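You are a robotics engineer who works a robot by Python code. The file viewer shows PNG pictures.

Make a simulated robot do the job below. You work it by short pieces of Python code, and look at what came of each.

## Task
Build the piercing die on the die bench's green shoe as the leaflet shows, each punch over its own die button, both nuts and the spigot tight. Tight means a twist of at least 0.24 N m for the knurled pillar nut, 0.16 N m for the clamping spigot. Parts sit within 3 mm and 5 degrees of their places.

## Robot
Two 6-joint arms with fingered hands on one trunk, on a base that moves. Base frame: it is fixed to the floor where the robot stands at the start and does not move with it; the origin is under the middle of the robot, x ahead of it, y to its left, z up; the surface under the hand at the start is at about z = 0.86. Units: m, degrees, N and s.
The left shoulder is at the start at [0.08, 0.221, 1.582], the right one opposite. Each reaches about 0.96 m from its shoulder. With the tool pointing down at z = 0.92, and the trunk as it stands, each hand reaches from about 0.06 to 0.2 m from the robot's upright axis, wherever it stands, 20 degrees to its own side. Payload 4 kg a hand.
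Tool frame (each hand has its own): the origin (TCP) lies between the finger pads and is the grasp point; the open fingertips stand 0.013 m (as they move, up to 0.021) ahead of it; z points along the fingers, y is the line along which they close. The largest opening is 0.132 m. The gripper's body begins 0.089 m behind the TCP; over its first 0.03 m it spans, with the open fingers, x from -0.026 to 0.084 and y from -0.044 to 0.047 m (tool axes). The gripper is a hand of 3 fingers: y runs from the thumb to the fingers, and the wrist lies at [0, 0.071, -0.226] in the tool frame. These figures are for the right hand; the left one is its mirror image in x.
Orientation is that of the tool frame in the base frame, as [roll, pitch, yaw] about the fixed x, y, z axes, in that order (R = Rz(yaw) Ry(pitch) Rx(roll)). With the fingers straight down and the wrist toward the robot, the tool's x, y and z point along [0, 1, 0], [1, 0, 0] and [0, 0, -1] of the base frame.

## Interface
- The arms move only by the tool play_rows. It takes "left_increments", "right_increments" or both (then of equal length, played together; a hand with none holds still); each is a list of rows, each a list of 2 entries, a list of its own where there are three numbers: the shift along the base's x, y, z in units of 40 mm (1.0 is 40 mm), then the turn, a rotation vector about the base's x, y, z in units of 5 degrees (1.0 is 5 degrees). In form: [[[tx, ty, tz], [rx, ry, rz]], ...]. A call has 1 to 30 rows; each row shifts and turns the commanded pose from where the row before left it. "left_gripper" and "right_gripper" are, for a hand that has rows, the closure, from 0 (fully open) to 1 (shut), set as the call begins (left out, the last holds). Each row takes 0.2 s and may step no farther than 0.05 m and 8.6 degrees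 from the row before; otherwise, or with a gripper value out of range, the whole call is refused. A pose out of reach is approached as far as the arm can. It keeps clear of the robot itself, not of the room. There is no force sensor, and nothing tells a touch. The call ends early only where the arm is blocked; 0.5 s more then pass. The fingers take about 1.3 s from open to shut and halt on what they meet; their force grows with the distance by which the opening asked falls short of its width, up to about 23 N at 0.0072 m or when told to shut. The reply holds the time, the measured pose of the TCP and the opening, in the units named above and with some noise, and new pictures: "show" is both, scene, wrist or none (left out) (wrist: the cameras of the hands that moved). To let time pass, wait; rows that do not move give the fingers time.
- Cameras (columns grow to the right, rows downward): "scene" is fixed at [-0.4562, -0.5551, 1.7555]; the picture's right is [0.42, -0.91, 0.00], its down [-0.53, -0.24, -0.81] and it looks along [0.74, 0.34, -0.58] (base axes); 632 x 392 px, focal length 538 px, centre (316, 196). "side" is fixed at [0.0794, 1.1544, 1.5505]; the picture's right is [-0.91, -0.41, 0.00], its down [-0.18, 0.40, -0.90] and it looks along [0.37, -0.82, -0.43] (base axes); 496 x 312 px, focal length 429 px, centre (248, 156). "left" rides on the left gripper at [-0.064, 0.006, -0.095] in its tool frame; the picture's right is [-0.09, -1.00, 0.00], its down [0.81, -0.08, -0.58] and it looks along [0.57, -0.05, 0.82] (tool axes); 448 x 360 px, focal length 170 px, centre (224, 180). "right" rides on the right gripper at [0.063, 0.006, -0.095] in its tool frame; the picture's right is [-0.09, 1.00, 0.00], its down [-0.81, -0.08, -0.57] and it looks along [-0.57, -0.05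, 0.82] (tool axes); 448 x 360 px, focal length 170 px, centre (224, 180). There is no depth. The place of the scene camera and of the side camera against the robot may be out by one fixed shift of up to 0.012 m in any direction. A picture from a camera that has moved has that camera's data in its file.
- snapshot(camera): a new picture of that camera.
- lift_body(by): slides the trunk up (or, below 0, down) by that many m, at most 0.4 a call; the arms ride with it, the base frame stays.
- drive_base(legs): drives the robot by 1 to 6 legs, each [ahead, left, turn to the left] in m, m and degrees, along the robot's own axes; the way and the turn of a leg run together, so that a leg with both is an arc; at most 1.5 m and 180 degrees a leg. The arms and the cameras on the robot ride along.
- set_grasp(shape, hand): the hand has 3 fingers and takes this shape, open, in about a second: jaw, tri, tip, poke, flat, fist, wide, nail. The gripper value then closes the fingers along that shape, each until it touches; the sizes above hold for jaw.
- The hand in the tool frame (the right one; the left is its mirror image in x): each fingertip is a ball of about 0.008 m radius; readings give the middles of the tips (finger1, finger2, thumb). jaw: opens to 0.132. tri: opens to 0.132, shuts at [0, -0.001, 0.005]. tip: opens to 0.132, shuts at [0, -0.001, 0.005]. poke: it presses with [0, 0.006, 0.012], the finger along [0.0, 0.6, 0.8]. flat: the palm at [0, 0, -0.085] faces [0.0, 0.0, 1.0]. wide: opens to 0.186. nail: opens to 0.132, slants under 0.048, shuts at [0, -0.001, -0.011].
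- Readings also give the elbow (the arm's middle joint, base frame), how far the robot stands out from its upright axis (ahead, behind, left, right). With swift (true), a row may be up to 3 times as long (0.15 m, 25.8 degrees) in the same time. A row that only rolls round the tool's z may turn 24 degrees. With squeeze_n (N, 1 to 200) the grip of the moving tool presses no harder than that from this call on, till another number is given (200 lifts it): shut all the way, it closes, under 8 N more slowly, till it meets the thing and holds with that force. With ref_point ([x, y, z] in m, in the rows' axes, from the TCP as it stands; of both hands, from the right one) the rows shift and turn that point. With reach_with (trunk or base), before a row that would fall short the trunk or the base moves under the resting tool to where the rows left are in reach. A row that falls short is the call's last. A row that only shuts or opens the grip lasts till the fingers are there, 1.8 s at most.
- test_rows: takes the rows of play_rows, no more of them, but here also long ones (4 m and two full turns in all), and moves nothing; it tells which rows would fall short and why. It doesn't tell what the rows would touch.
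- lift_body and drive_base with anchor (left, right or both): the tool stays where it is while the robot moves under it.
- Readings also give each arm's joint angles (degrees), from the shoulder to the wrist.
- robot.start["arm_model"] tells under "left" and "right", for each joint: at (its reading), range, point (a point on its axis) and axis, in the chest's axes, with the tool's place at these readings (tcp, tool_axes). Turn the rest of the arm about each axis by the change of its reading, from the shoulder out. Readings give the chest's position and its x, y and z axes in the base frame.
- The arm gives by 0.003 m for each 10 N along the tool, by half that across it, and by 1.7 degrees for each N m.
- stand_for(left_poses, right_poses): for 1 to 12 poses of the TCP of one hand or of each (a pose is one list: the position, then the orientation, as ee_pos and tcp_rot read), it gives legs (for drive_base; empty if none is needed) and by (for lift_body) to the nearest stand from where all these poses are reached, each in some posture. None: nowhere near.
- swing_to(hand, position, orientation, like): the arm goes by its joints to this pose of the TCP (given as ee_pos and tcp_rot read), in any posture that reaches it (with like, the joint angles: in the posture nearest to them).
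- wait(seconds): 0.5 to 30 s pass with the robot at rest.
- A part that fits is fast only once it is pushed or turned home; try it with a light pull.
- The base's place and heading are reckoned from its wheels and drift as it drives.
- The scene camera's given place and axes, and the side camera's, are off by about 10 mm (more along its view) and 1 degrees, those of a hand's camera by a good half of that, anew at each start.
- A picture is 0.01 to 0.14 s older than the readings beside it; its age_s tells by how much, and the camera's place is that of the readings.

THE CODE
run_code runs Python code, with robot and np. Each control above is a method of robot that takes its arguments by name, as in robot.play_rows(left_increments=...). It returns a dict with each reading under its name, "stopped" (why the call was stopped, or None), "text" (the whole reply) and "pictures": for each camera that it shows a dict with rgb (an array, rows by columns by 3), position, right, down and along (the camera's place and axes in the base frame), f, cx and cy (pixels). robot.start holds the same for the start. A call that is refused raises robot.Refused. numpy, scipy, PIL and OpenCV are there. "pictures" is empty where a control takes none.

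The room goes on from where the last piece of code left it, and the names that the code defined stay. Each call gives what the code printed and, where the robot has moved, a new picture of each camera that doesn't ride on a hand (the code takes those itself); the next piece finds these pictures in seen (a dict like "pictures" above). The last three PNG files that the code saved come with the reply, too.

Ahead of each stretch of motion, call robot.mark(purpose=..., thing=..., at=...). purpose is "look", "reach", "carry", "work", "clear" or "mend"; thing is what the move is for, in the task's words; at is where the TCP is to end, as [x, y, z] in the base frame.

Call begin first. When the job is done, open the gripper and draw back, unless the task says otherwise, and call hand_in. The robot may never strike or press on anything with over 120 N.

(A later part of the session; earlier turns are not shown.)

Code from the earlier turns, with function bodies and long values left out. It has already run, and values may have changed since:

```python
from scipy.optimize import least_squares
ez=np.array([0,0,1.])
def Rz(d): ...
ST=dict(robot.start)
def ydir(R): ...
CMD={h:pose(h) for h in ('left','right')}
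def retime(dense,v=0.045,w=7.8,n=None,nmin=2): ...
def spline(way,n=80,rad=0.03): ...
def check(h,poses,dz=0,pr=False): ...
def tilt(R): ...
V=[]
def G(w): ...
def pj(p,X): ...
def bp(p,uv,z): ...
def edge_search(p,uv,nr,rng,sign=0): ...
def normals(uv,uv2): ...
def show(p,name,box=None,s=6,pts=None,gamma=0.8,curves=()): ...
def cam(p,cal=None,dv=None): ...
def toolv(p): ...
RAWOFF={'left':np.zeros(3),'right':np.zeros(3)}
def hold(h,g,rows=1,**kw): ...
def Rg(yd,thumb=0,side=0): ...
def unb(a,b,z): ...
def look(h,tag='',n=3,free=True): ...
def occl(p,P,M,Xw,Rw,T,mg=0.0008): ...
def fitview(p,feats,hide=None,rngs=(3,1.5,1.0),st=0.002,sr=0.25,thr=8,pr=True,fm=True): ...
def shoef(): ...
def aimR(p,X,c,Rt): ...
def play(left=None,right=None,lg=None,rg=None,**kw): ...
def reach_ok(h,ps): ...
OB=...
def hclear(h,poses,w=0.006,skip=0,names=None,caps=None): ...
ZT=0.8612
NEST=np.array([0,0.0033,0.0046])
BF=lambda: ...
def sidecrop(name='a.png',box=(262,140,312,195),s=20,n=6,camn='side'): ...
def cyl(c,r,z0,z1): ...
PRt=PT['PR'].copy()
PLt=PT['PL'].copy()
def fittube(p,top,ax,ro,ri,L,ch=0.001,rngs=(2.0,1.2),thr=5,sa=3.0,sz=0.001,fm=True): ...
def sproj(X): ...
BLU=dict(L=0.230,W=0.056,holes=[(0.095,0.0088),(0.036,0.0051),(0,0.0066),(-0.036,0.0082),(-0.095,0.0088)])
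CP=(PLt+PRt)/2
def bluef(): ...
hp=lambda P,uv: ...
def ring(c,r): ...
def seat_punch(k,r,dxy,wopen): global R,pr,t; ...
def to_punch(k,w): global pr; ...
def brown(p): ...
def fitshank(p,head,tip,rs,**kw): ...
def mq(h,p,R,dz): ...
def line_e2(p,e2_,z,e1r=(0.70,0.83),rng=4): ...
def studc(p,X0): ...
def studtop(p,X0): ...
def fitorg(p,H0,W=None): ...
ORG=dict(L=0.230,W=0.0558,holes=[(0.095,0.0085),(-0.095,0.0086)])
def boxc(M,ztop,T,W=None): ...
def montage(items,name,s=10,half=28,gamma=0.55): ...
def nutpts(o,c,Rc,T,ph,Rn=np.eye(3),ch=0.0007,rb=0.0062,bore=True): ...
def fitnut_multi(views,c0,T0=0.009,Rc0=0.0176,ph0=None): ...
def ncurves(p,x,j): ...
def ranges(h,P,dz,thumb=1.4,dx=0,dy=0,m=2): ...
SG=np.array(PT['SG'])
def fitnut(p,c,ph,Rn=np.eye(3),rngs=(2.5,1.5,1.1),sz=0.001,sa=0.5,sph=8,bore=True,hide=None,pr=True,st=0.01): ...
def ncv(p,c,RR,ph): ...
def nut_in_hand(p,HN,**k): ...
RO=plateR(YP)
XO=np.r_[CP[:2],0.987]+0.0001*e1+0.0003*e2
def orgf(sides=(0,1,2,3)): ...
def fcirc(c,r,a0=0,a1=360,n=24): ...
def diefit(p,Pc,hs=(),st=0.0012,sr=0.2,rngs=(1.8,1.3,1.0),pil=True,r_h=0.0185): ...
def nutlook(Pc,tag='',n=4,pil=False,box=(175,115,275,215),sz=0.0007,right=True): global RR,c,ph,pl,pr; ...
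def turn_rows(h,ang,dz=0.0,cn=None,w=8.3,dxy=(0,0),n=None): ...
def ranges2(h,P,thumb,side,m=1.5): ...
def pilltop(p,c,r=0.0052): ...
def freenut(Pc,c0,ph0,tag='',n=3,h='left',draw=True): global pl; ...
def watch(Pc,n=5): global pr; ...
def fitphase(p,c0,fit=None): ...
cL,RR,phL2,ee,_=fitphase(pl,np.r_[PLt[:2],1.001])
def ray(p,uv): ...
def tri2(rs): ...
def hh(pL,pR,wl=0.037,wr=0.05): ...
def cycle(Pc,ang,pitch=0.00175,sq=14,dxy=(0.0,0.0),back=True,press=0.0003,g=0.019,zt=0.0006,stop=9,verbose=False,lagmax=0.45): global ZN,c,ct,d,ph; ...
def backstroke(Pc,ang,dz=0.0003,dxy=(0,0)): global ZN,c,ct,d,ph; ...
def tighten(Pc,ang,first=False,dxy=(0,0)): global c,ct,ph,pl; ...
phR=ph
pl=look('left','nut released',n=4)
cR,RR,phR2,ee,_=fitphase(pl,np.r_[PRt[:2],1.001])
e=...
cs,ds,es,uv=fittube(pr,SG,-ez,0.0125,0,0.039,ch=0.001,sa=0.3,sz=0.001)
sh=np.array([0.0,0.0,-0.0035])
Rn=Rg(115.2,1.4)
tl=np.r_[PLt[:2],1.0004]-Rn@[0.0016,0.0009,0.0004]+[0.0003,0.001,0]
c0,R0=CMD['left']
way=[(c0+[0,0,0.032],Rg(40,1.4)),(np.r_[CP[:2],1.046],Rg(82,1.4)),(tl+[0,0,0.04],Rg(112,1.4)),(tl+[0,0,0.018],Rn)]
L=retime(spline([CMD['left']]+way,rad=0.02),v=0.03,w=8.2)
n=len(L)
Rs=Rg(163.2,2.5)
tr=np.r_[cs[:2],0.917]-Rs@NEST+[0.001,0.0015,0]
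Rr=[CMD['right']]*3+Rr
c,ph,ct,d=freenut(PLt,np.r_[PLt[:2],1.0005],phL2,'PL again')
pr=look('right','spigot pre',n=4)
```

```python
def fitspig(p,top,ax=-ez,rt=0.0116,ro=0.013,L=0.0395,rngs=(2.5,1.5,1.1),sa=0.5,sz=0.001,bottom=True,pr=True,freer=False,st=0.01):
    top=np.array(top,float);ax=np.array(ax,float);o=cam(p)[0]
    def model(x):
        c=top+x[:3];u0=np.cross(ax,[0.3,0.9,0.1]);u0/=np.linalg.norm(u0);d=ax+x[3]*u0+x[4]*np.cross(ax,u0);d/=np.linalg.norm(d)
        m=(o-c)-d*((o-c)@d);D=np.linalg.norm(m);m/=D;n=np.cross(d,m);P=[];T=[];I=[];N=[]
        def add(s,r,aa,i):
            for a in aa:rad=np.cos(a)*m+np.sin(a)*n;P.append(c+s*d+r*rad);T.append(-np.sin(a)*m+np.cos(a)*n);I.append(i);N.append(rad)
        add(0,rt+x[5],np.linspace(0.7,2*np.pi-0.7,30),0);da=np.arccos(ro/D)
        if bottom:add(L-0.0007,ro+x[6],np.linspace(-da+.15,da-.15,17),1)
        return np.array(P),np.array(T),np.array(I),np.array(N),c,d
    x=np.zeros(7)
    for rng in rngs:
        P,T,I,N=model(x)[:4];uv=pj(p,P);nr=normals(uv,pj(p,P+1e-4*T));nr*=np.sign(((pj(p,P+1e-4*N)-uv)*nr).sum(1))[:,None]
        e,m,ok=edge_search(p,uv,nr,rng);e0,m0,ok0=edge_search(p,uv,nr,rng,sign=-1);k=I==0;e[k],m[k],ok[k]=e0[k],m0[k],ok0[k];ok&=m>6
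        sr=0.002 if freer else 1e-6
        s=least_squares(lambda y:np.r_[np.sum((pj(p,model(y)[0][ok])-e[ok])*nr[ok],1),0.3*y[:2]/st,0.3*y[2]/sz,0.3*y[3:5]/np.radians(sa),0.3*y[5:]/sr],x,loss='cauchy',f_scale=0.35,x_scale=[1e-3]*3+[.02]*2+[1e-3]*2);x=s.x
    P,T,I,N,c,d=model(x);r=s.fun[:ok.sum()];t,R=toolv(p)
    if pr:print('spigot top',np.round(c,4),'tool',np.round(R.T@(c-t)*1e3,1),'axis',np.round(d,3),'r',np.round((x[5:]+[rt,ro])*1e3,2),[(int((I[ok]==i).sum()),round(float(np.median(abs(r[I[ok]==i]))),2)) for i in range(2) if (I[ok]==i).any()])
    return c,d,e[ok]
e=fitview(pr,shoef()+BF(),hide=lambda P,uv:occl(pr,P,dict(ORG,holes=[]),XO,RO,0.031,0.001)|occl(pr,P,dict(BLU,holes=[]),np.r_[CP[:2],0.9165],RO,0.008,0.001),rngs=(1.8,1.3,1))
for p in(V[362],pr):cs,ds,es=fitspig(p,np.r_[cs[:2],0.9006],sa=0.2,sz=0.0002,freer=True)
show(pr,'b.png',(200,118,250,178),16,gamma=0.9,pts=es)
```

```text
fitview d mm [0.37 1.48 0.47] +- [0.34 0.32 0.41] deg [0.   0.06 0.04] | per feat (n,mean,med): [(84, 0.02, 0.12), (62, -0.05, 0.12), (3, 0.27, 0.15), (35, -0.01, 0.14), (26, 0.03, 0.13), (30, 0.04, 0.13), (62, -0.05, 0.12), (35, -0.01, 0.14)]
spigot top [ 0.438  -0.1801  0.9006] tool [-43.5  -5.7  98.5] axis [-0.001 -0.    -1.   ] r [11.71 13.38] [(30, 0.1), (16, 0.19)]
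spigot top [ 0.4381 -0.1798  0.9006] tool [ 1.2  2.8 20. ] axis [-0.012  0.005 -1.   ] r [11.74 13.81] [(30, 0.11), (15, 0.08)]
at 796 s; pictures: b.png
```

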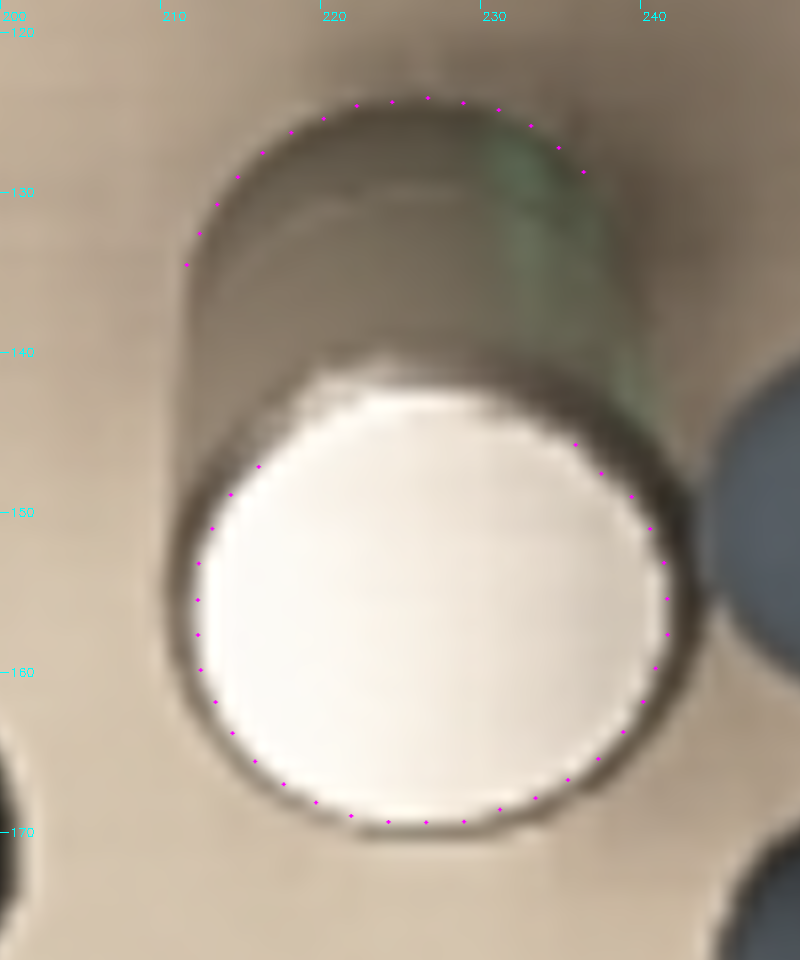

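```python
SGt=cs.copy()
ql=aimR(pl,np.r_[c[:2],1.0003],[0.0016,0.0009,0.0002],Rg(118,1.4));ql=(ql[0],Rg(118,1.4))
qr=aimR(pr,SGt-[0,0,0.0105],NEST,Rs);print(ql[0]-CMD['left'][0],qr[0]-CMD['right'][0],tilt(qr[1]))
L=retime(spline([CMD['left'],(ql[0]+[0,0,0.011],ql[1]),ql],rad=0.003),n=5);Rr=retime(spline([CMD['right'],qr]),n=5)
assert reach_ok('left',L) and reach_ok('right',Rr)
play(left=L,right=Rr)
c,ph,ct,d=freenut(PLt,np.r_[PLt[:2],1.0003],ph,'PL again')
pr=look('right','spigot at',n=4);cs,ds,es=fitspig(pr,SGt,rt=0.01173,ro=0.0134,sa=0.3,sz=0.0007);show(pr,'b.png',(170,125,280,215),9,gamma=0.9,pts=es)
```

```text
[-0.0021 -0.0016 -0.0176] [-0.0003 -0.001  -0.026 ] 2.9082336410131666
left t=797.8 pos [0.5241 0.1271 1.0022] err mm [ 0.1 -0.9  1. ] deg [-0.22 -0.   -0.4 ] w 0.0398 q [ -4.8   5.   94.3  32.7 -78.2 121.7] chest z 1.5825
right t=797.8 pos [ 0.4398 -0.1823  0.8944] err mm [-2.5 -1.4 -1.1] deg [ 0.   -0.5  -0.01] w 0.0304 q [ -10.9  -10.1   92.4  -22.   -50.2 -143.1] chest z 1.5825
view 365 left tool [0.5244 0.1271 1.0024] ydir 117.69 tilt 1.24 off cmd mm [ 0.34 -0.93  1.22] deg [-0.18 -0.01 -0.31]
fitview d mm [ 0.43  0.72 -1.  ] +- [0.51 0.28 0.34] deg [-0.33  0.15  0.1 ] | per feat (n,mean,med): [(82, 0.02, 0.13), (4, -0.24, 0.24), (39, 0.35, 0.49), (1, -0.24, 0.24), (9, -0.43, 0.44), (55, 0.05, 0.19)]
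nut top [0.5234 0.1281 1.0002] tool [0.6 1.4 1.5] axis [-0.001  0.001  1.   ] ph 13.7 n 36 med 0.08
pillar end under nut top -4.05 mm tool-cmd [ 0.57 -0.84  0.56] nut-pillar [-0.6 -0.6]
view 366 right tool [ 0.4402 -0.1819  0.894 ] ydir 163.15 tilt 2.41 off cmd mm [-2.07 -0.97 -1.53] deg [ 0.01 -0.51 -0.05]
spigot top [ 0.4378 -0.1811  0.9004] tool [ 0.   2.8 -6.3] axis [-0.012 -0.002 -1.   ] r [11.73 13.4 ] [(30, 0.09), (16, 0.11)]
at 798 s; pictures: scene, side, a.png, b.png
```

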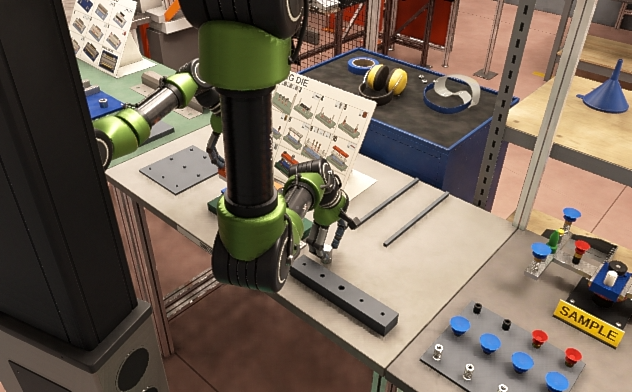

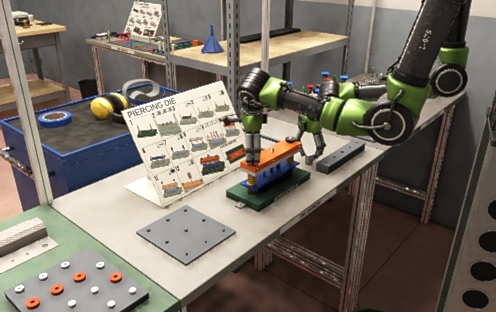

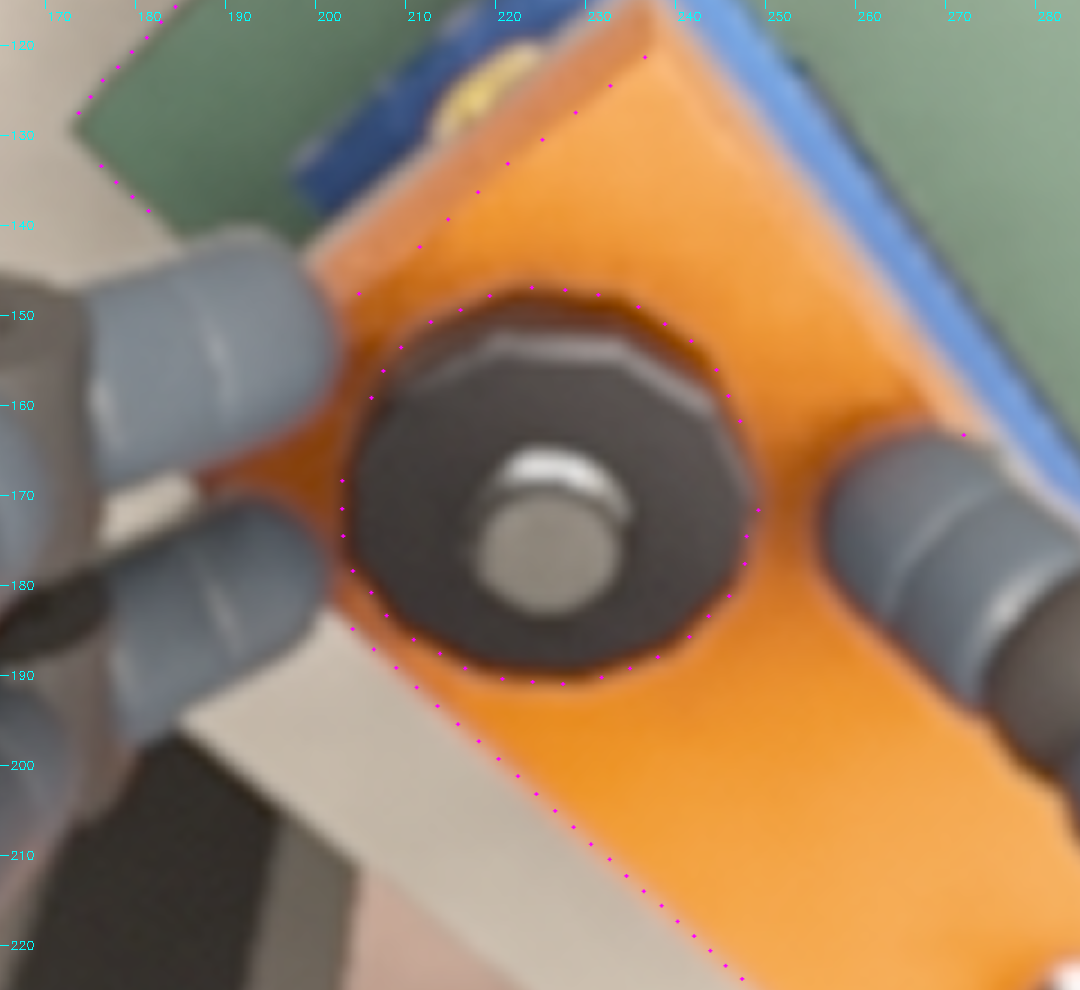

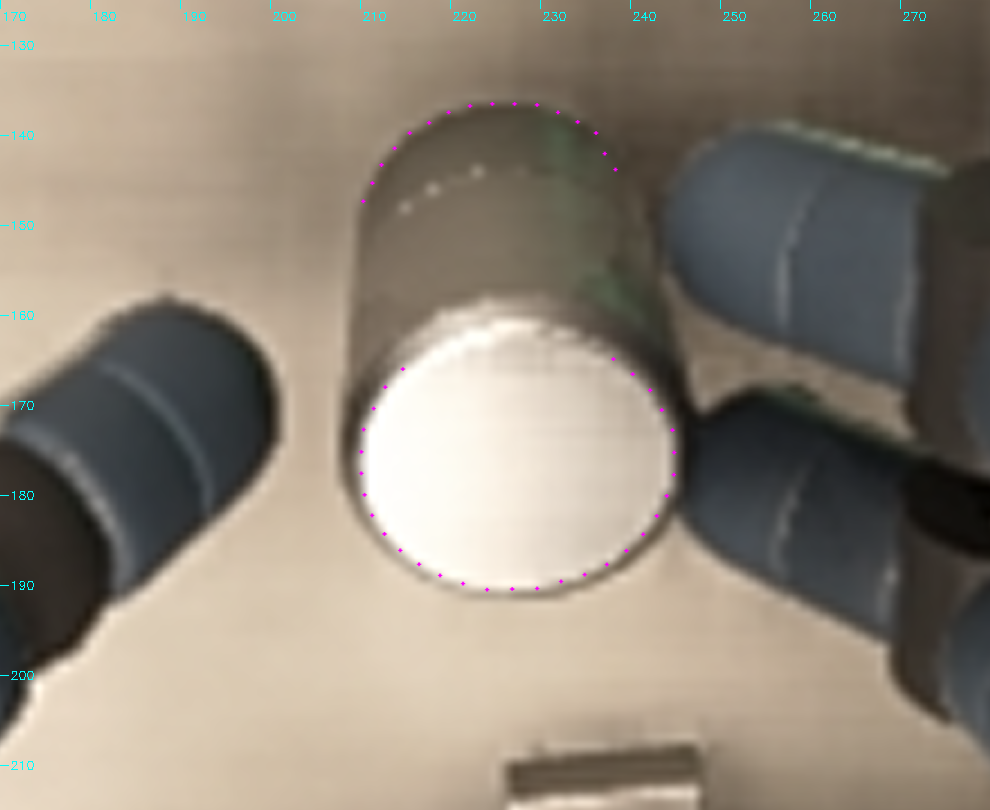

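```python
robot.mark(purpose='work',thing='first knurled pillar nut',at=[float(x) for x in CMD['left'][0]])
h='left';t,R=toolv(pl);q=(CMD[h][0]+R@np.array([-0.0006,0.0002,0.001]),CMD[h][1]);old=CMD[h];CMD[h]=q;L=[q,q]+turn_rows(h,-26,0,w=6);CMD[h]=old
yd0=ydir(R);ph0=ph
play(left=L,lg=1.0,squeeze_n=200)
pl=look(h,'tighten',n=3);e=diefit(pl,PLt,[c-[0,0,0.002],c-[0,0,0.009]],pil=False)
c,RR,ph,ee,_=fitphase(pl,np.r_[PLt[:2],1.0003]);t,R=toolv(pl);ct=R.T@(c-t)
print('hand turned %.1f nut turned %.1f yawlag %.2f depth %.2f ct %s'%(yd0-ydir(R),(np.degrees(ph0-ph)+2.5)%30-2.5,ydir(R)-ydir(CMD[h][1]),pilltop(pl,c)*1e3,np.round(ct*1e3,1)),np.round(np.array(ST['left_fingertips'])*1e3,1).tolist())
show(pl,'a.png',(165,115,285,225),9,gamma=0.6,pts=ee)
```

```text
left t=800.2 pos [0.5289 0.1239 1.0032] err mm [ 4.7 -3.8  3. ] deg [-0.11  0.3   0.8 ] w 0.0155 q [ -3.7   9.6  88.7  38.6 -92.5 100.3] chest z 1.5826
view 367 left tool [0.5292 0.124  1.003 ] ydir 92.80 tilt 1.24 off cmd mm [ 4.93 -3.65  2.78] deg [-0.19  0.21  0.8 ]
fitview d mm [-0.21 -0.94  0.6 ] +- [0.25 0.26 0.25] deg [0.18 0.01 0.13] | per feat (n,mean,med): [(84, -0.09, 0.14), (5, 0.13, 0.1), (40, -0.32, 0.33), (14, 0.06, 0.11), (5, 0.11, 0.26), (37, -0.01, 0.14), (8, 0.26, 0.23), (14, 0.0, 0.01)]
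hand turned 24.9 nut turned 15.6 yawlag 0.93 depth -4.09 ct [5.  4.6 1.6] [[-12.0, -6.1, -2.7], [11.7, 21.3, 5.9], [0.0, -11.5, 1.3]]
at 800 s; pictures: scene, side, a.png
```

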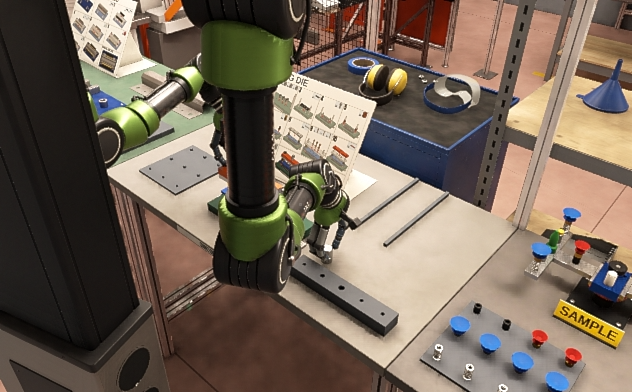

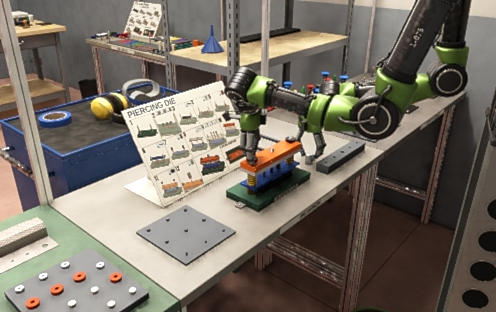

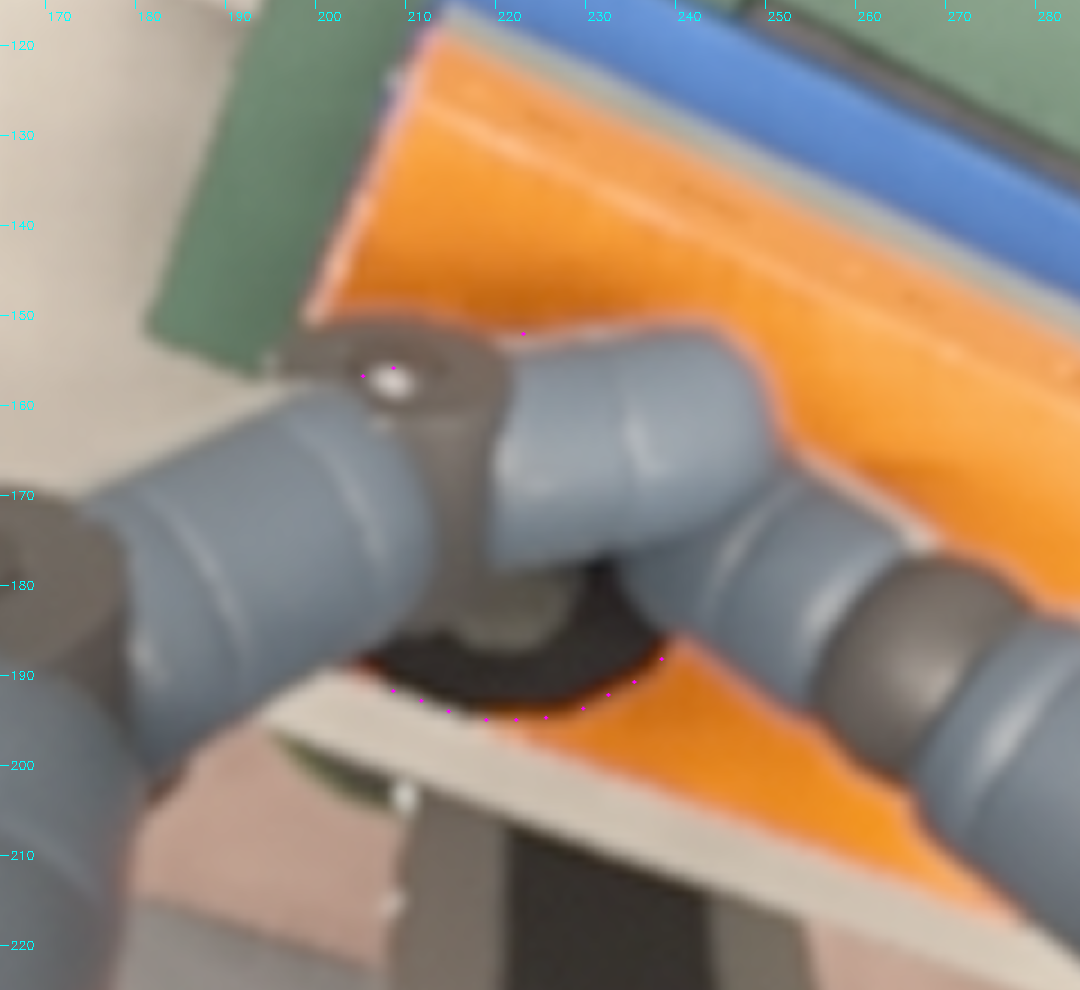

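```python
robot.mark(purpose='clear',thing='first knurled pillar nut',at=[float(x) for x in CMD['left'][0]])
hold('left',G(0.044))
pl=look('left','nut released',n=4);e=diefit(pl,PLt,[c-[0,0,0.002],c-[0,0,0.009]],pil=False,rngs=(2.5,1.6,1.1))
cL,RR,phL3,ee,_=fitphase(pl,np.r_[PLt[:2],1.0003]);print(cL,np.degrees(ph0)%30,np.degrees(ph)%30,np.degrees(phL3)%30,pilltop(pl,cL))
show(pl,'a.png',(165,115,285,225),9,gamma=0.6,pts=np.r_[e,ee])
```

```text
left t=801.8 pos [0.5233 0.1264 1.0014] err mm [-0.9 -1.3  1.2] deg [-0.51  0.28 -0.5 ] w 0.046 q [ -3.4   9.4  88.7  39.  -93.2  99.1] chest z 1.582
view 368 left tool [0.5239 0.1268 1.0008] ydir 91.63 tilt 0.93 off cmd mm [-0.38 -0.85  0.65] deg [-0.52  0.26 -0.36]
fitview d mm [ 0.48 -0.98  1.66] +- [0.26 0.26 0.25] deg [0.26 0.07 0.07] | per feat (n,mean,med): [(84, -0.06, 0.1), (34, -0.3, 0.28), (14, 0.06, 0.1), (8, 0.1, 0.34), (69, -0.03, 0.14), (9, 0.31, 0.33), (20, -0.02, 0.03)]
[0.5232 0.1275 1.0011] 13.689498374852382 28.06668906595951 26.64355517570654 -0.004383022128224612
at 802 s; pictures: scene, side, a.png
```

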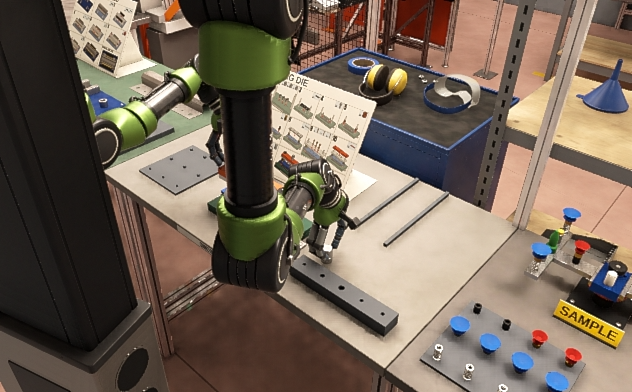

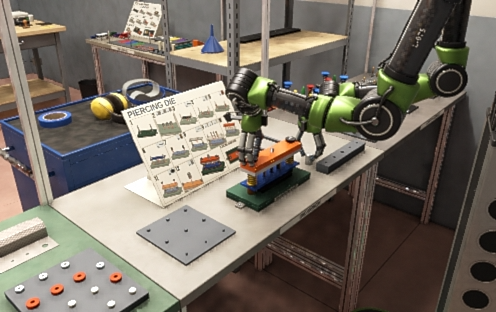

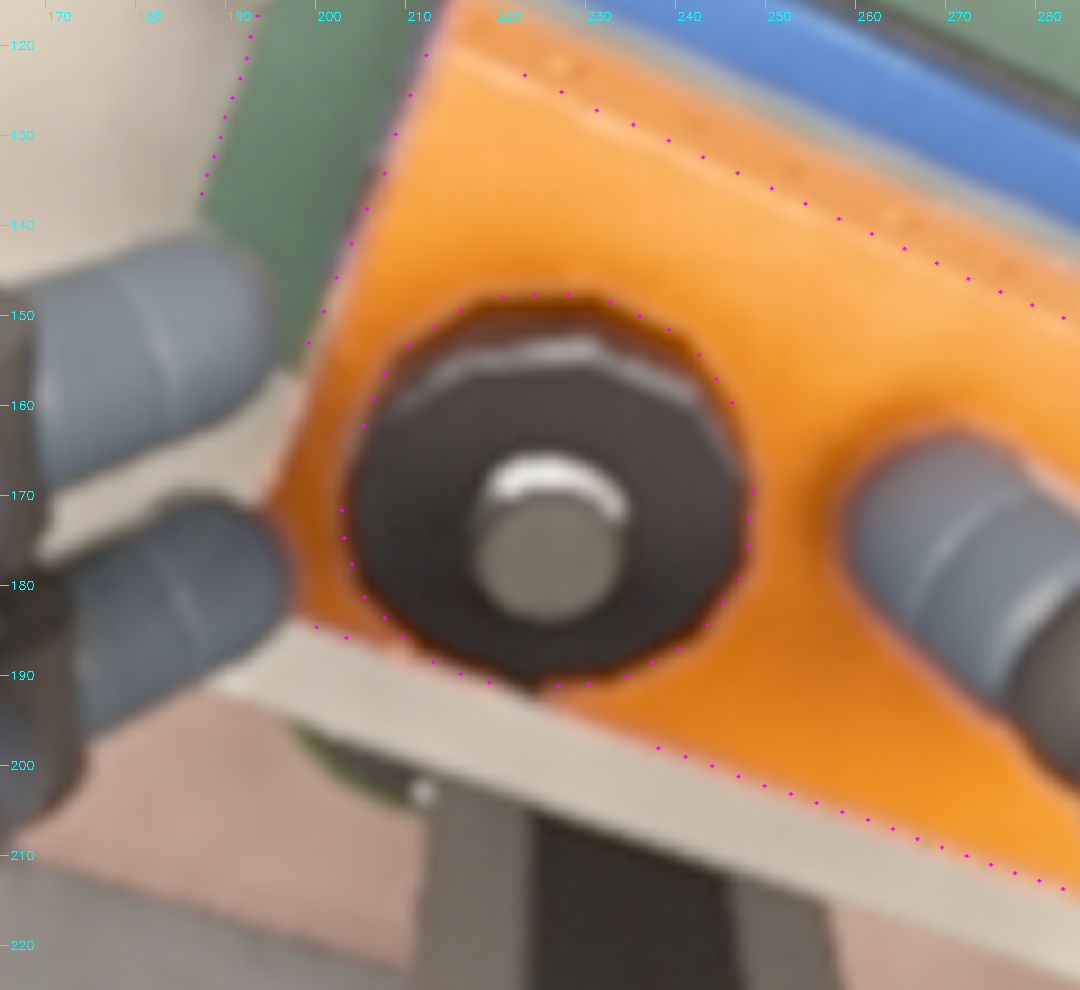

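```python
robot.mark(purpose='carry',thing='clamping spigot',at=[float(CP[0]),float(CP[1]),1.03])
hold('right',1.0,1,squeeze_n=10)
pr=look('right','spigot held',n=4);cs,ds,es=fitspig(pr,cs,rt=0.01173,ro=0.0134,sa=2,sz=0.0007);show(pr,'a.png',(170,125,280,215),9,gamma=0.9,pts=es)
print(np.round(np.array(ST['right_fingertips'])*1e3,1).tolist())
pL=(unb(0.468,0.43,1.045),Rg(158,1.4));print(mq('left',*pL,0),[(y,round(hh(pL,(np.r_[CP[:2],1.025],Rg(y,2.5)),wr=0.03)[0]*1e3)) for y in(202,170,140,120,98)],hclear('left',[pL],w=0.044))
```

```text
right t=803.1 pos [ 0.4398 -0.1829  0.8999] err mm [-2.5 -2.   4.4] deg [ 0.07 -0.62  0.09] w 0.0084 q [ -10.8  -10.1   93.2  -21.7  -50.8 -143.6] chest z 1.5825
view 369 right tool [ 0.4399 -0.1816  0.8998] ydir 163.20 tilt 2.30 off cmd mm [-2.42 -0.7   4.27] deg [-0.   -0.62  0.01]
spigot top [ 0.4387 -0.1812  0.9007] tool [-0.   1.3 -0.9] axis [-0.018 -0.006 -1.   ] r [11.73 13.4 ] [(30, 0.13), (16, 0.09)]
[[12.0, 16.9, 6.7], [-11.4, 17.7, 6.4], [-0.4, -18.1, 4.5]]
(24, 5, 94) [(202, 179), (170, 154), (140, 123), (120, 106), (98, 95)] {}
at 803 s; pictures: scene, side, a.png
```

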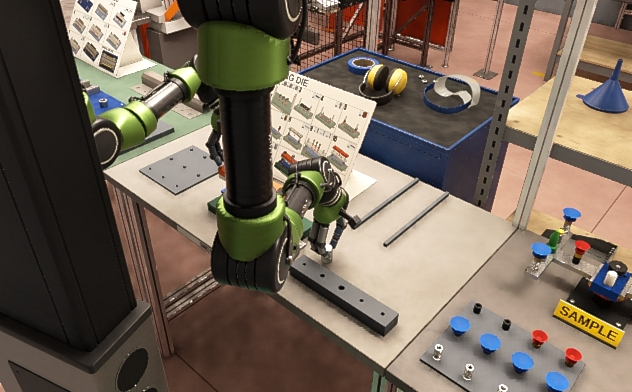

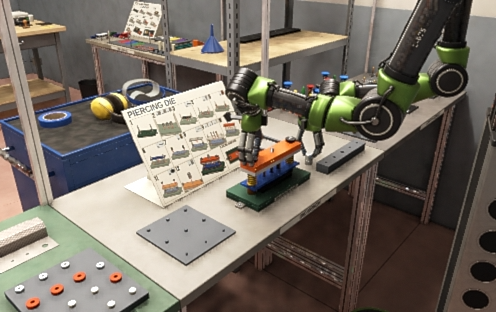

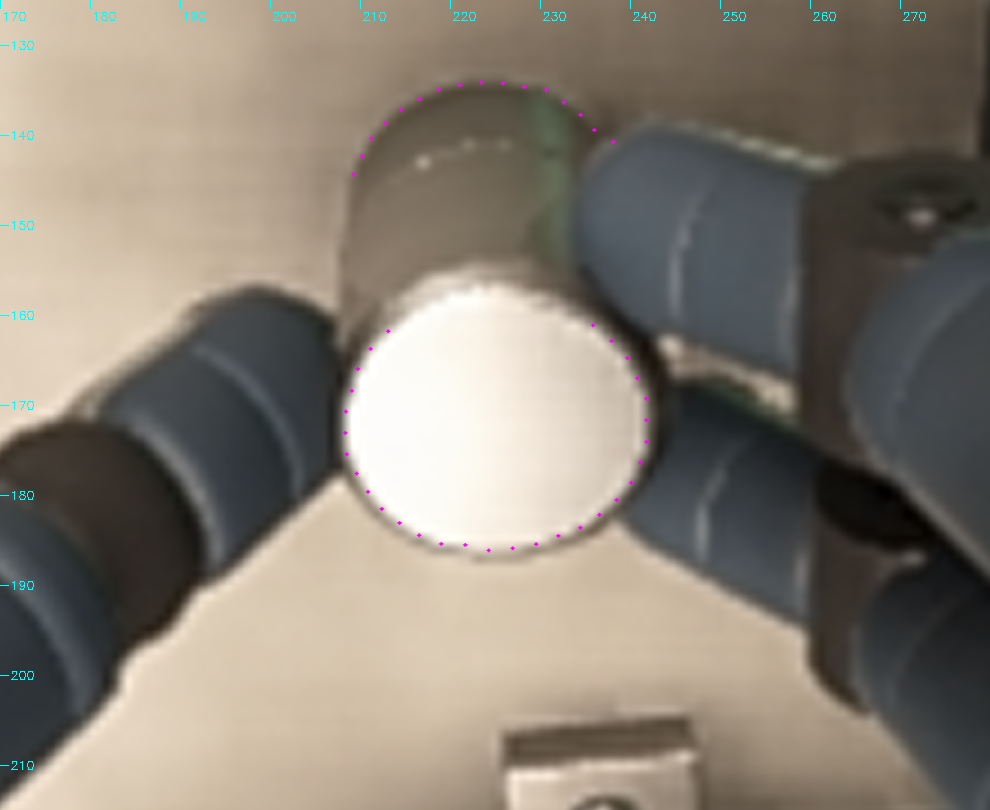

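```python
c0,R0=CMD['right'];c1,R1=CMD['left']
L=retime(spline([CMD['left'],(c1+[0,0,0.036],Rg(96,1.4)),(unb(0.467,0.35,1.047),Rg(126,1.4)),pL],rad=0.02),v=0.03,w=8.2);n=len(L)
Rr=retime(spline([CMD['right'],(c0+[0,0,0.05],R0)]),n=n)
print(n,reach_ok('left',L),reach_ok('right',Rr),hclear('left',L,w=0.044))
play(left=L,right=Rr)
t,R=toolv(pr);HS=(R.T@(cs-t),R.T@ds)
def spig_in_hand(p,**k):
    t,R=toolv(p);return fitspig(p,t+R@HS[0],R@HS[1],rt=0.01173,ro=k.pop('ro',0.0131),**k)
pr=look('right','spigot up',n=4);cs,ds,es=spig_in_hand(pr,sa=2,sz=0.002);show(pr,'a.png',(170,125,280,215),9,gamma=0.9,pts=es)
print(np.round(np.array(ST['right_fingertips'])*1e3,1).tolist())
pl=look('left','watch',n=4);show(pl,'b.png')
```

```text
11 True True {'nutL': (np.float64(6.9), 0), 'orange': (np.float64(9.5), 36), 'PL': (np.float64(16.9), 0), 'white': (np.float64(28.3), 36)}
left t=806.7 pos [0.5723 0.2767 1.0444] err mm [ 0.1  0.1 -0.6] deg [-0.19  0.08 -0.5 ] w 0.0434 q [ 10.7   9.3  96.1  21.1 -72.8 146.5] chest z 1.5827
right t=806.7 pos [ 0.4413 -0.1824  0.944 ] err mm [-1.  -1.5 -1.5] deg [ 0.07 -0.62 -0.01] w 0.0094 q [ -10.9  -11.4  102.2  -19.8  -58.  -146.8] chest z 1.5827
view 370 right tool [ 0.4417 -0.1819  0.944 ] ydir 163.16 tilt 2.38 off cmd mm [-0.57 -1.02 -1.48] deg [ 0.06 -0.55 -0.04]
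spigot top [ 0.4409 -0.1831  0.9449] tool [ 1.4  0.4 -0.9] axis [ 0.024 -0.02  -0.999] r [11.73 13.1 ] [(8, 0.16), (2, 0.11)]
[[12.3, 1.7, 2.3], [-11.4, 17.7, 6.4], [0.0, -15.6, 4.2]]
view 371 left tool [0.5729 0.2763 1.0441] ydir 157.51 tilt 1.46 off cmd mm [ 0.72 -0.25 -0.95] deg [-0.14  0.11 -0.48]
at 807 s; pictures: scene, side, a.png, b.png
```

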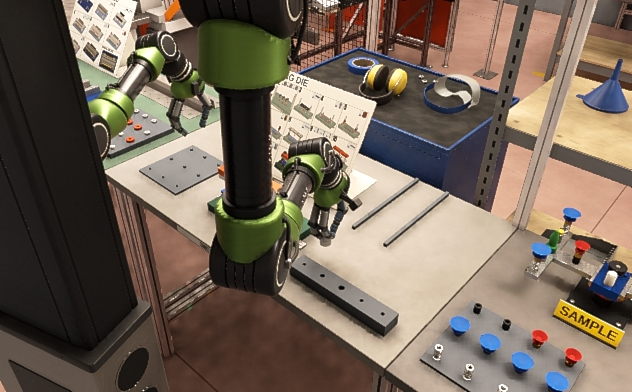

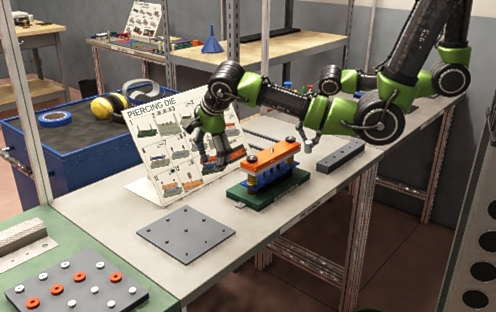

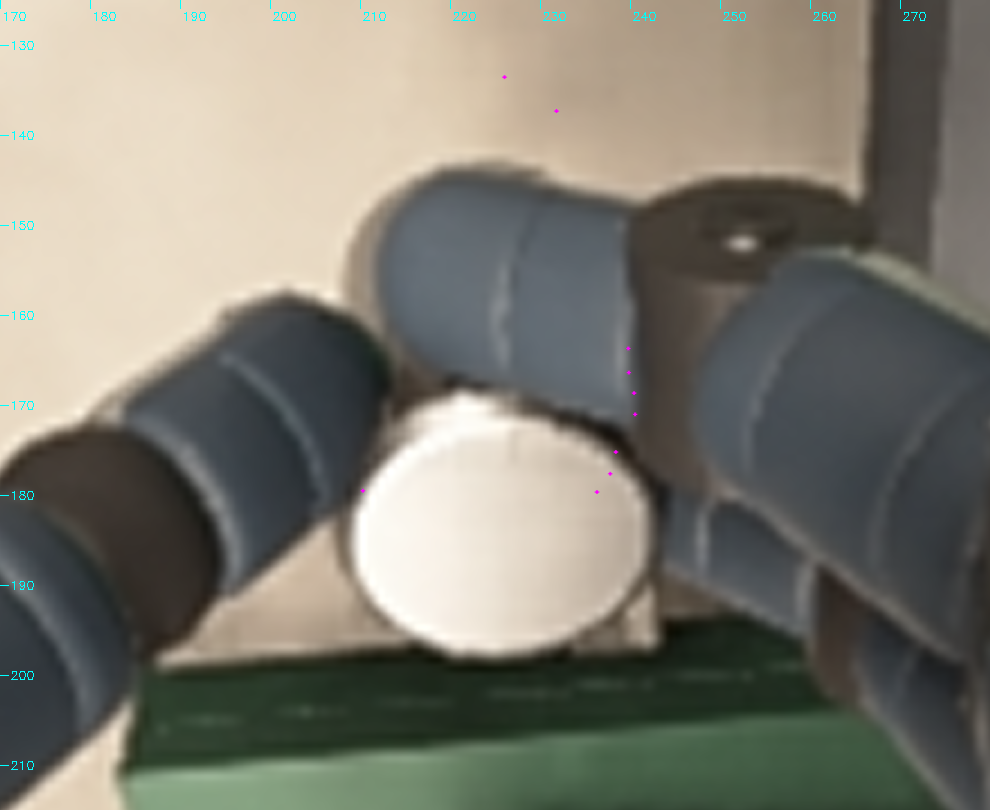

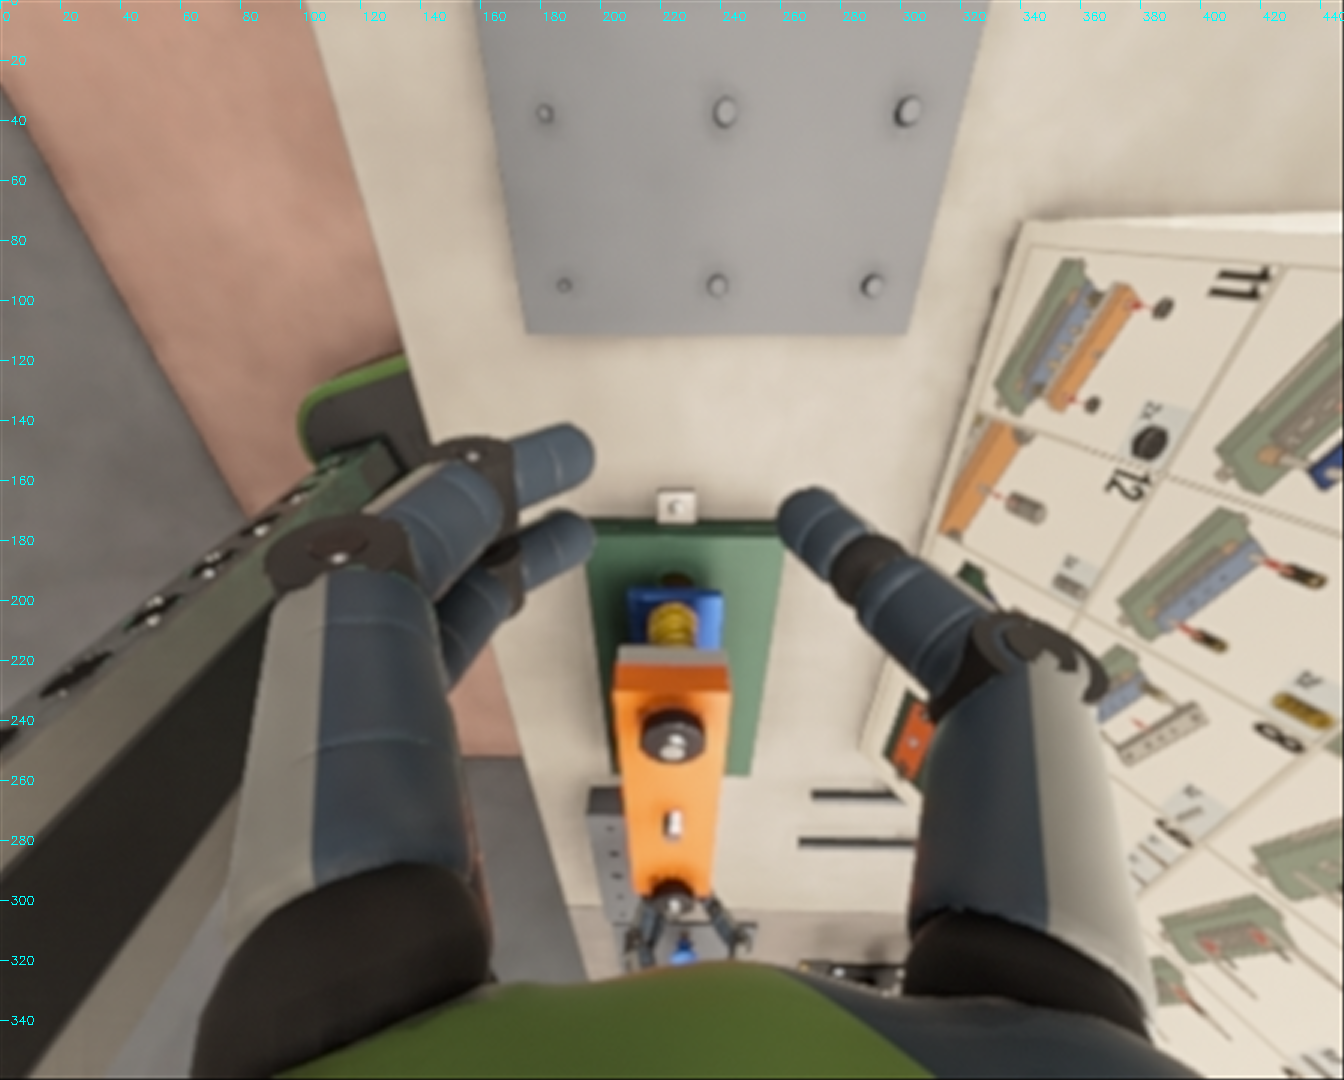

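```python
pr=look('right','spigot up',n=8);t,R=toolv(pr)
for z0 in(-0.003,0.0,0.003):
    c0=bp(pr,np.array([[225.6,184.6]]),(t+R@[0,0,z0])[2])[0]
    cs,ds,es=fitspig(pr,c0,-ez,rt=0.01173,bottom=False,sa=8,sz=0.004)
show(pr,'a.png',(195,135,260,205),14,gamma=0.9,pts=es,curves=[pj(pr,ring(cs+0.0395*ds,0.013))])
uv=sproj(t);print(uv);sidecrop('b.png',box=(int(uv[0])-18,int(uv[1])-15,int(uv[0])+18,int(uv[1])+28),s=24,n=10)
sidecrop('c.png',box=(305,215,350,265),s=20,n=10,camn='scene');print(ST['text'][:1500])
```

```text
view 372 right tool [ 0.4417 -0.1819  0.944 ] ydir 163.16 tilt 2.38 off cmd mm [-0.57 -1.02 -1.48] deg [ 0.06 -0.55 -0.04]
spigot top [ 0.4436 -0.1731  0.9475] tool [-8.9  0.9 -3.5] axis [ 0.009 -0.008 -1.   ] r [11.73 13.  ] [(30, 0.07)]
spigot top [ 0.4437 -0.173   0.9474] tool [-9.1  0.9 -3.4] axis [ 0.005 -0.005 -1.   ] r [11.73 13.  ] [(30, 0.08)]
spigot top [ 0.4436 -0.1731  0.9475] tool [-9.   0.9 -3.5] axis [ 0.004 -0.006 -1.   ] r [11.73 13.  ] [(30, 0.08)]
[309.8    142.7848]
time: 806.7
left_ee_pos: [0.5723, 0.2767, 1.0444]
left_tcp_rot: [178.6, -0.2, -112.5]
left_grip_width: 0.0434
left_shape: jaw
left_fingertips: [[-0.0119, 0.0296, 0.0058], [0.0115, 0.0301, 0.0054], [0.0, -0.031, 0.0038]]
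left_joint angles: [10.7, 9.3, 0.0, 96.1, 21.1, -72.8, 146.5]
left_elbow: [0.1766, 0.2366, 1.2169]
right_ee_pos: [0.4413, -0.1824, 0.944]
right_tcp_rot: [177.7, -0.2, -106.8]
right_grip_width: 0.0094
right_shape: jaw
right_fingertips: [[0.0123, 0.0017, 0.0023], [-0.0114, 0.0177, 0.0064], [0.0, -0.0156, 0.0042]]
right_joint angles: [-10.9, -11.4, 0.0, 102.2, -19.8, -58.0, -146.8]
right_elbow: [0.0442, -0.2283, 1.209]
left joints allow a turn about the tool's z of: [80.0, -20.0]
right joints allow a turn about the tool's z of: [90.0, -10.0]
trunk travel left (down, up): [-0.836, 0.004]
robot x, y, heading: [0.0024, -0.0009, -0.3]
stands out: [0.642, 0.29, 0.365, 0.304]
chest position: [0.003, 0.0002, 1.5827]
chest axes: [[1.0, 0.0, -0.0019], [0.0, 1.0, -0.0002], [0.0019, 0.0002, 1.0]]
at 807 s; pictures: a.png, b.png, c.png
```

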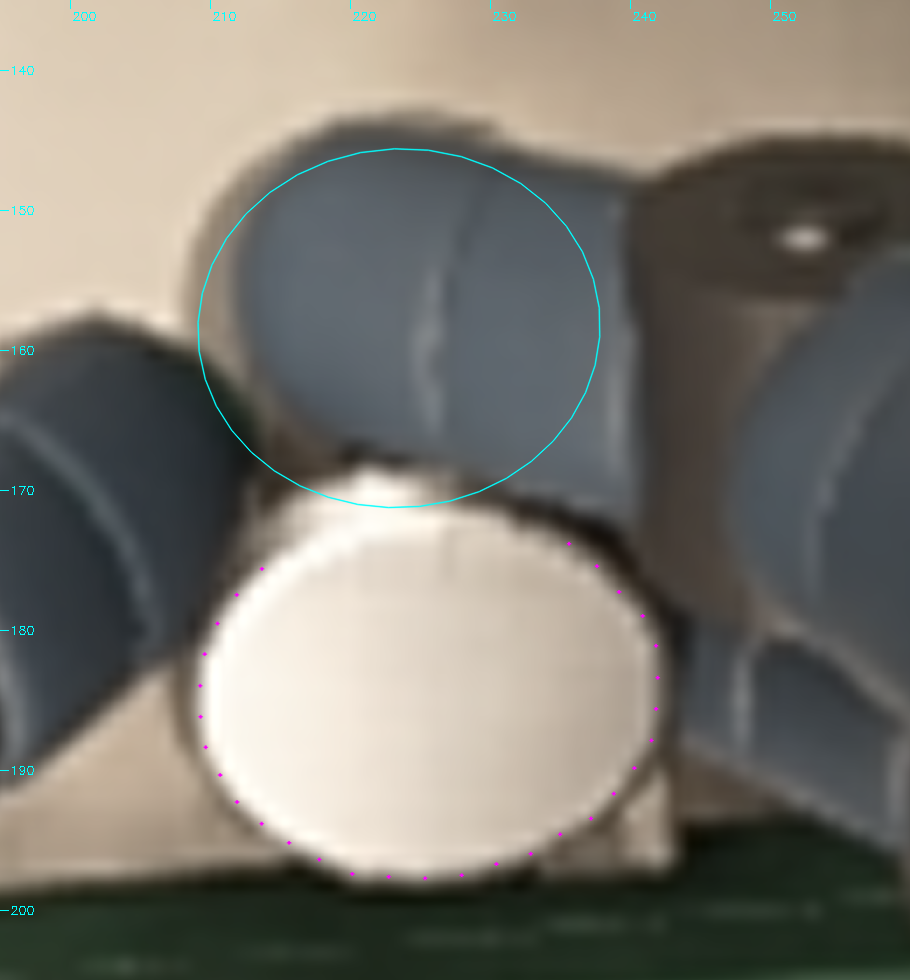

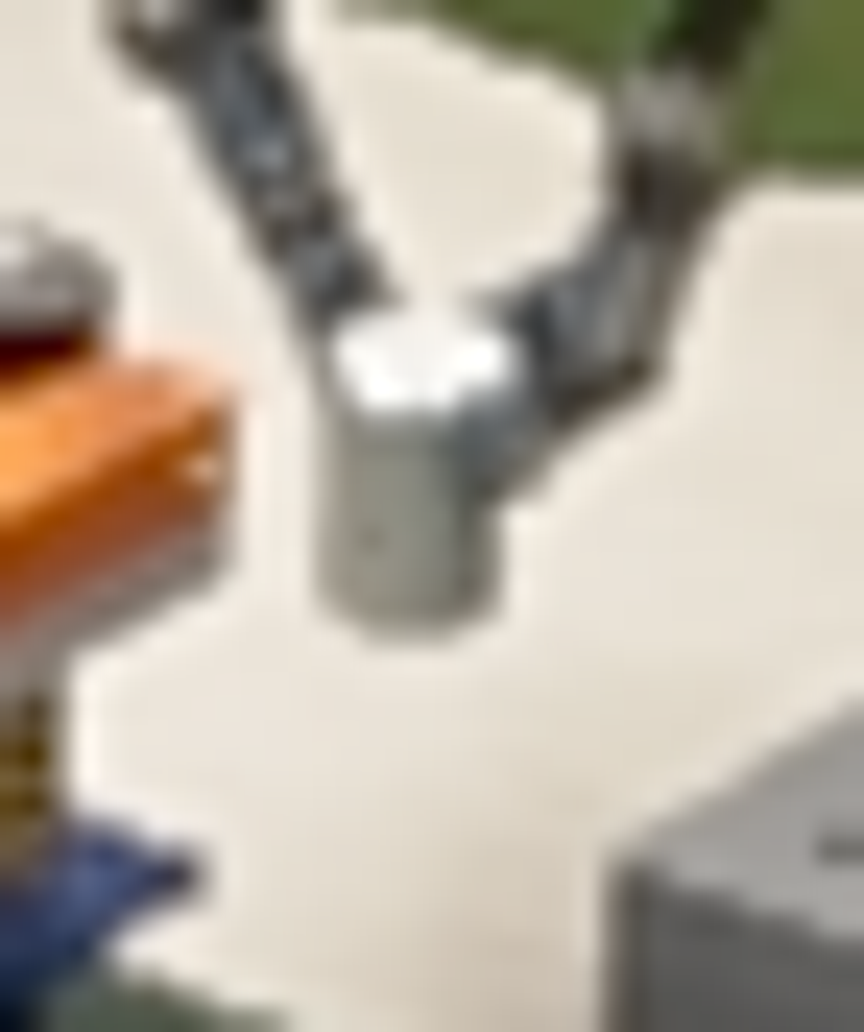

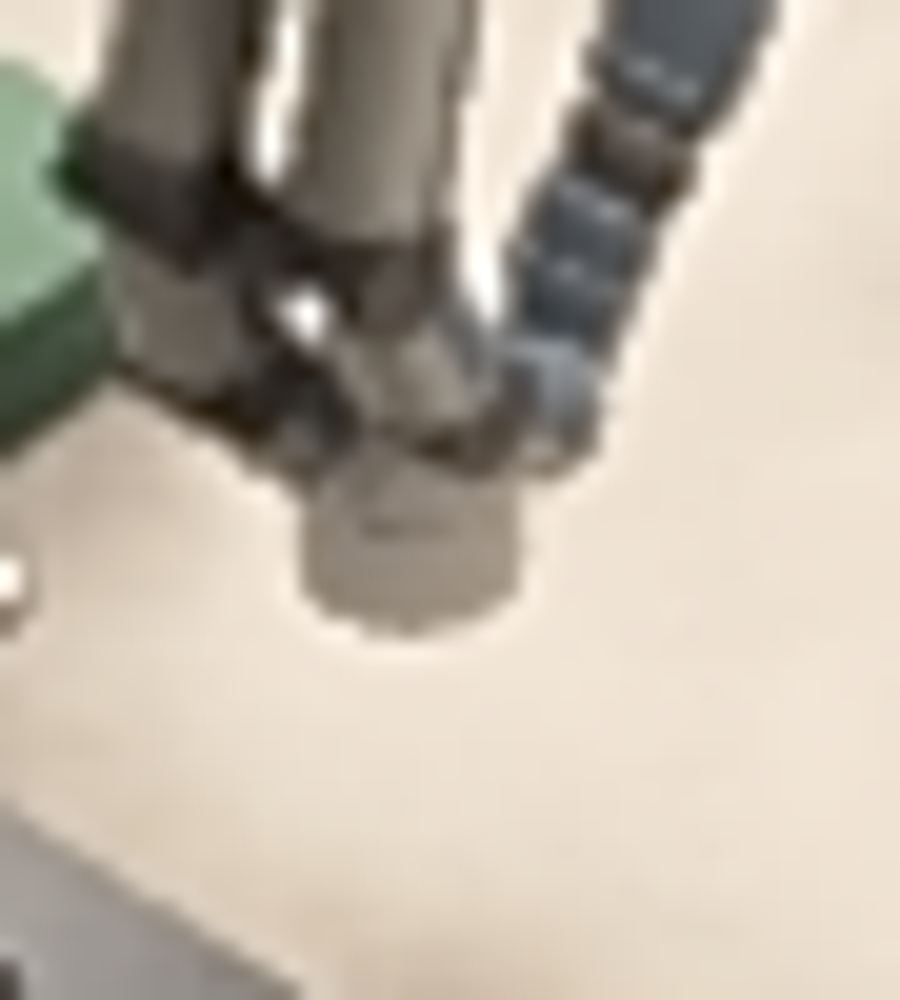

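```python
c0,R0=CMD['right'];dz=(cs[2]-0.0395)-ZT
Rr=retime(spline([CMD['right'],(c0-[0,0,dz-0.0003],R0)]),v=0.012)
print(dz,len(Rr),hclear('right',Rr,w=0.03,names=['block','clamp','shoe','table']));assert reach_ok('right',Rr)
robot.mark(purpose='mend',thing='clamping spigot',at=[float(x) for x in Rr[-1][0]])
t,R=toolv(pr);HS=(R.T@(cs-t),R.T@ds)
play(right=Rr)
pr=look('right','spigot down',n=4);cs,ds,es=spig_in_hand(pr,sa=3,sz=0.002,bottom=False)
show(pr,'a.png',(170,125,280,215),9,gamma=0.9,pts=es,curves=[pj(pr,ring(cs+0.0395*ds,0.013))]);print(np.round(np.array(ST['right_fingertips'])*1e3,1).tolist())
uv=sproj(cs);sidecrop('b.png',box=(int(uv[0])-18,int(uv[1])-15,int(uv[0])+18,int(uv[1])+25),s=24,n=6);
```

```text
0.046761386337187516 6 {'block': (np.float64(16.8), 22), 'table': (np.float64(23.8), 36)}
right t=808.5 pos [ 0.4414 -0.1825  0.8981] err mm [-0.9 -1.6 -0.9] deg [ 0.07 -0.62 -0.01] w 0.0101 q [ -10.8  -10.2   93.1  -21.8  -50.7 -143.4] chest z 1.5827
view 373 right tool [ 0.441  -0.1823  0.8979] ydir 163.12 tilt 2.33 off cmd mm [-1.32 -1.37 -1.12] deg [-0.04 -0.58 -0.07]
spigot top [ 0.4432 -0.1742  0.9023] tool [-8.3  0.4 -4.4] axis [-0.043 -0.083 -0.996] r [11.73 13.1 ] [(30, 0.12)]
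[[12.1, -0.3, 0.8], [-12.0, 17.0, 6.1], [0.0, -15.6, 4.2]]
at 808 s; pictures: scene, side, a.png, b.png
```

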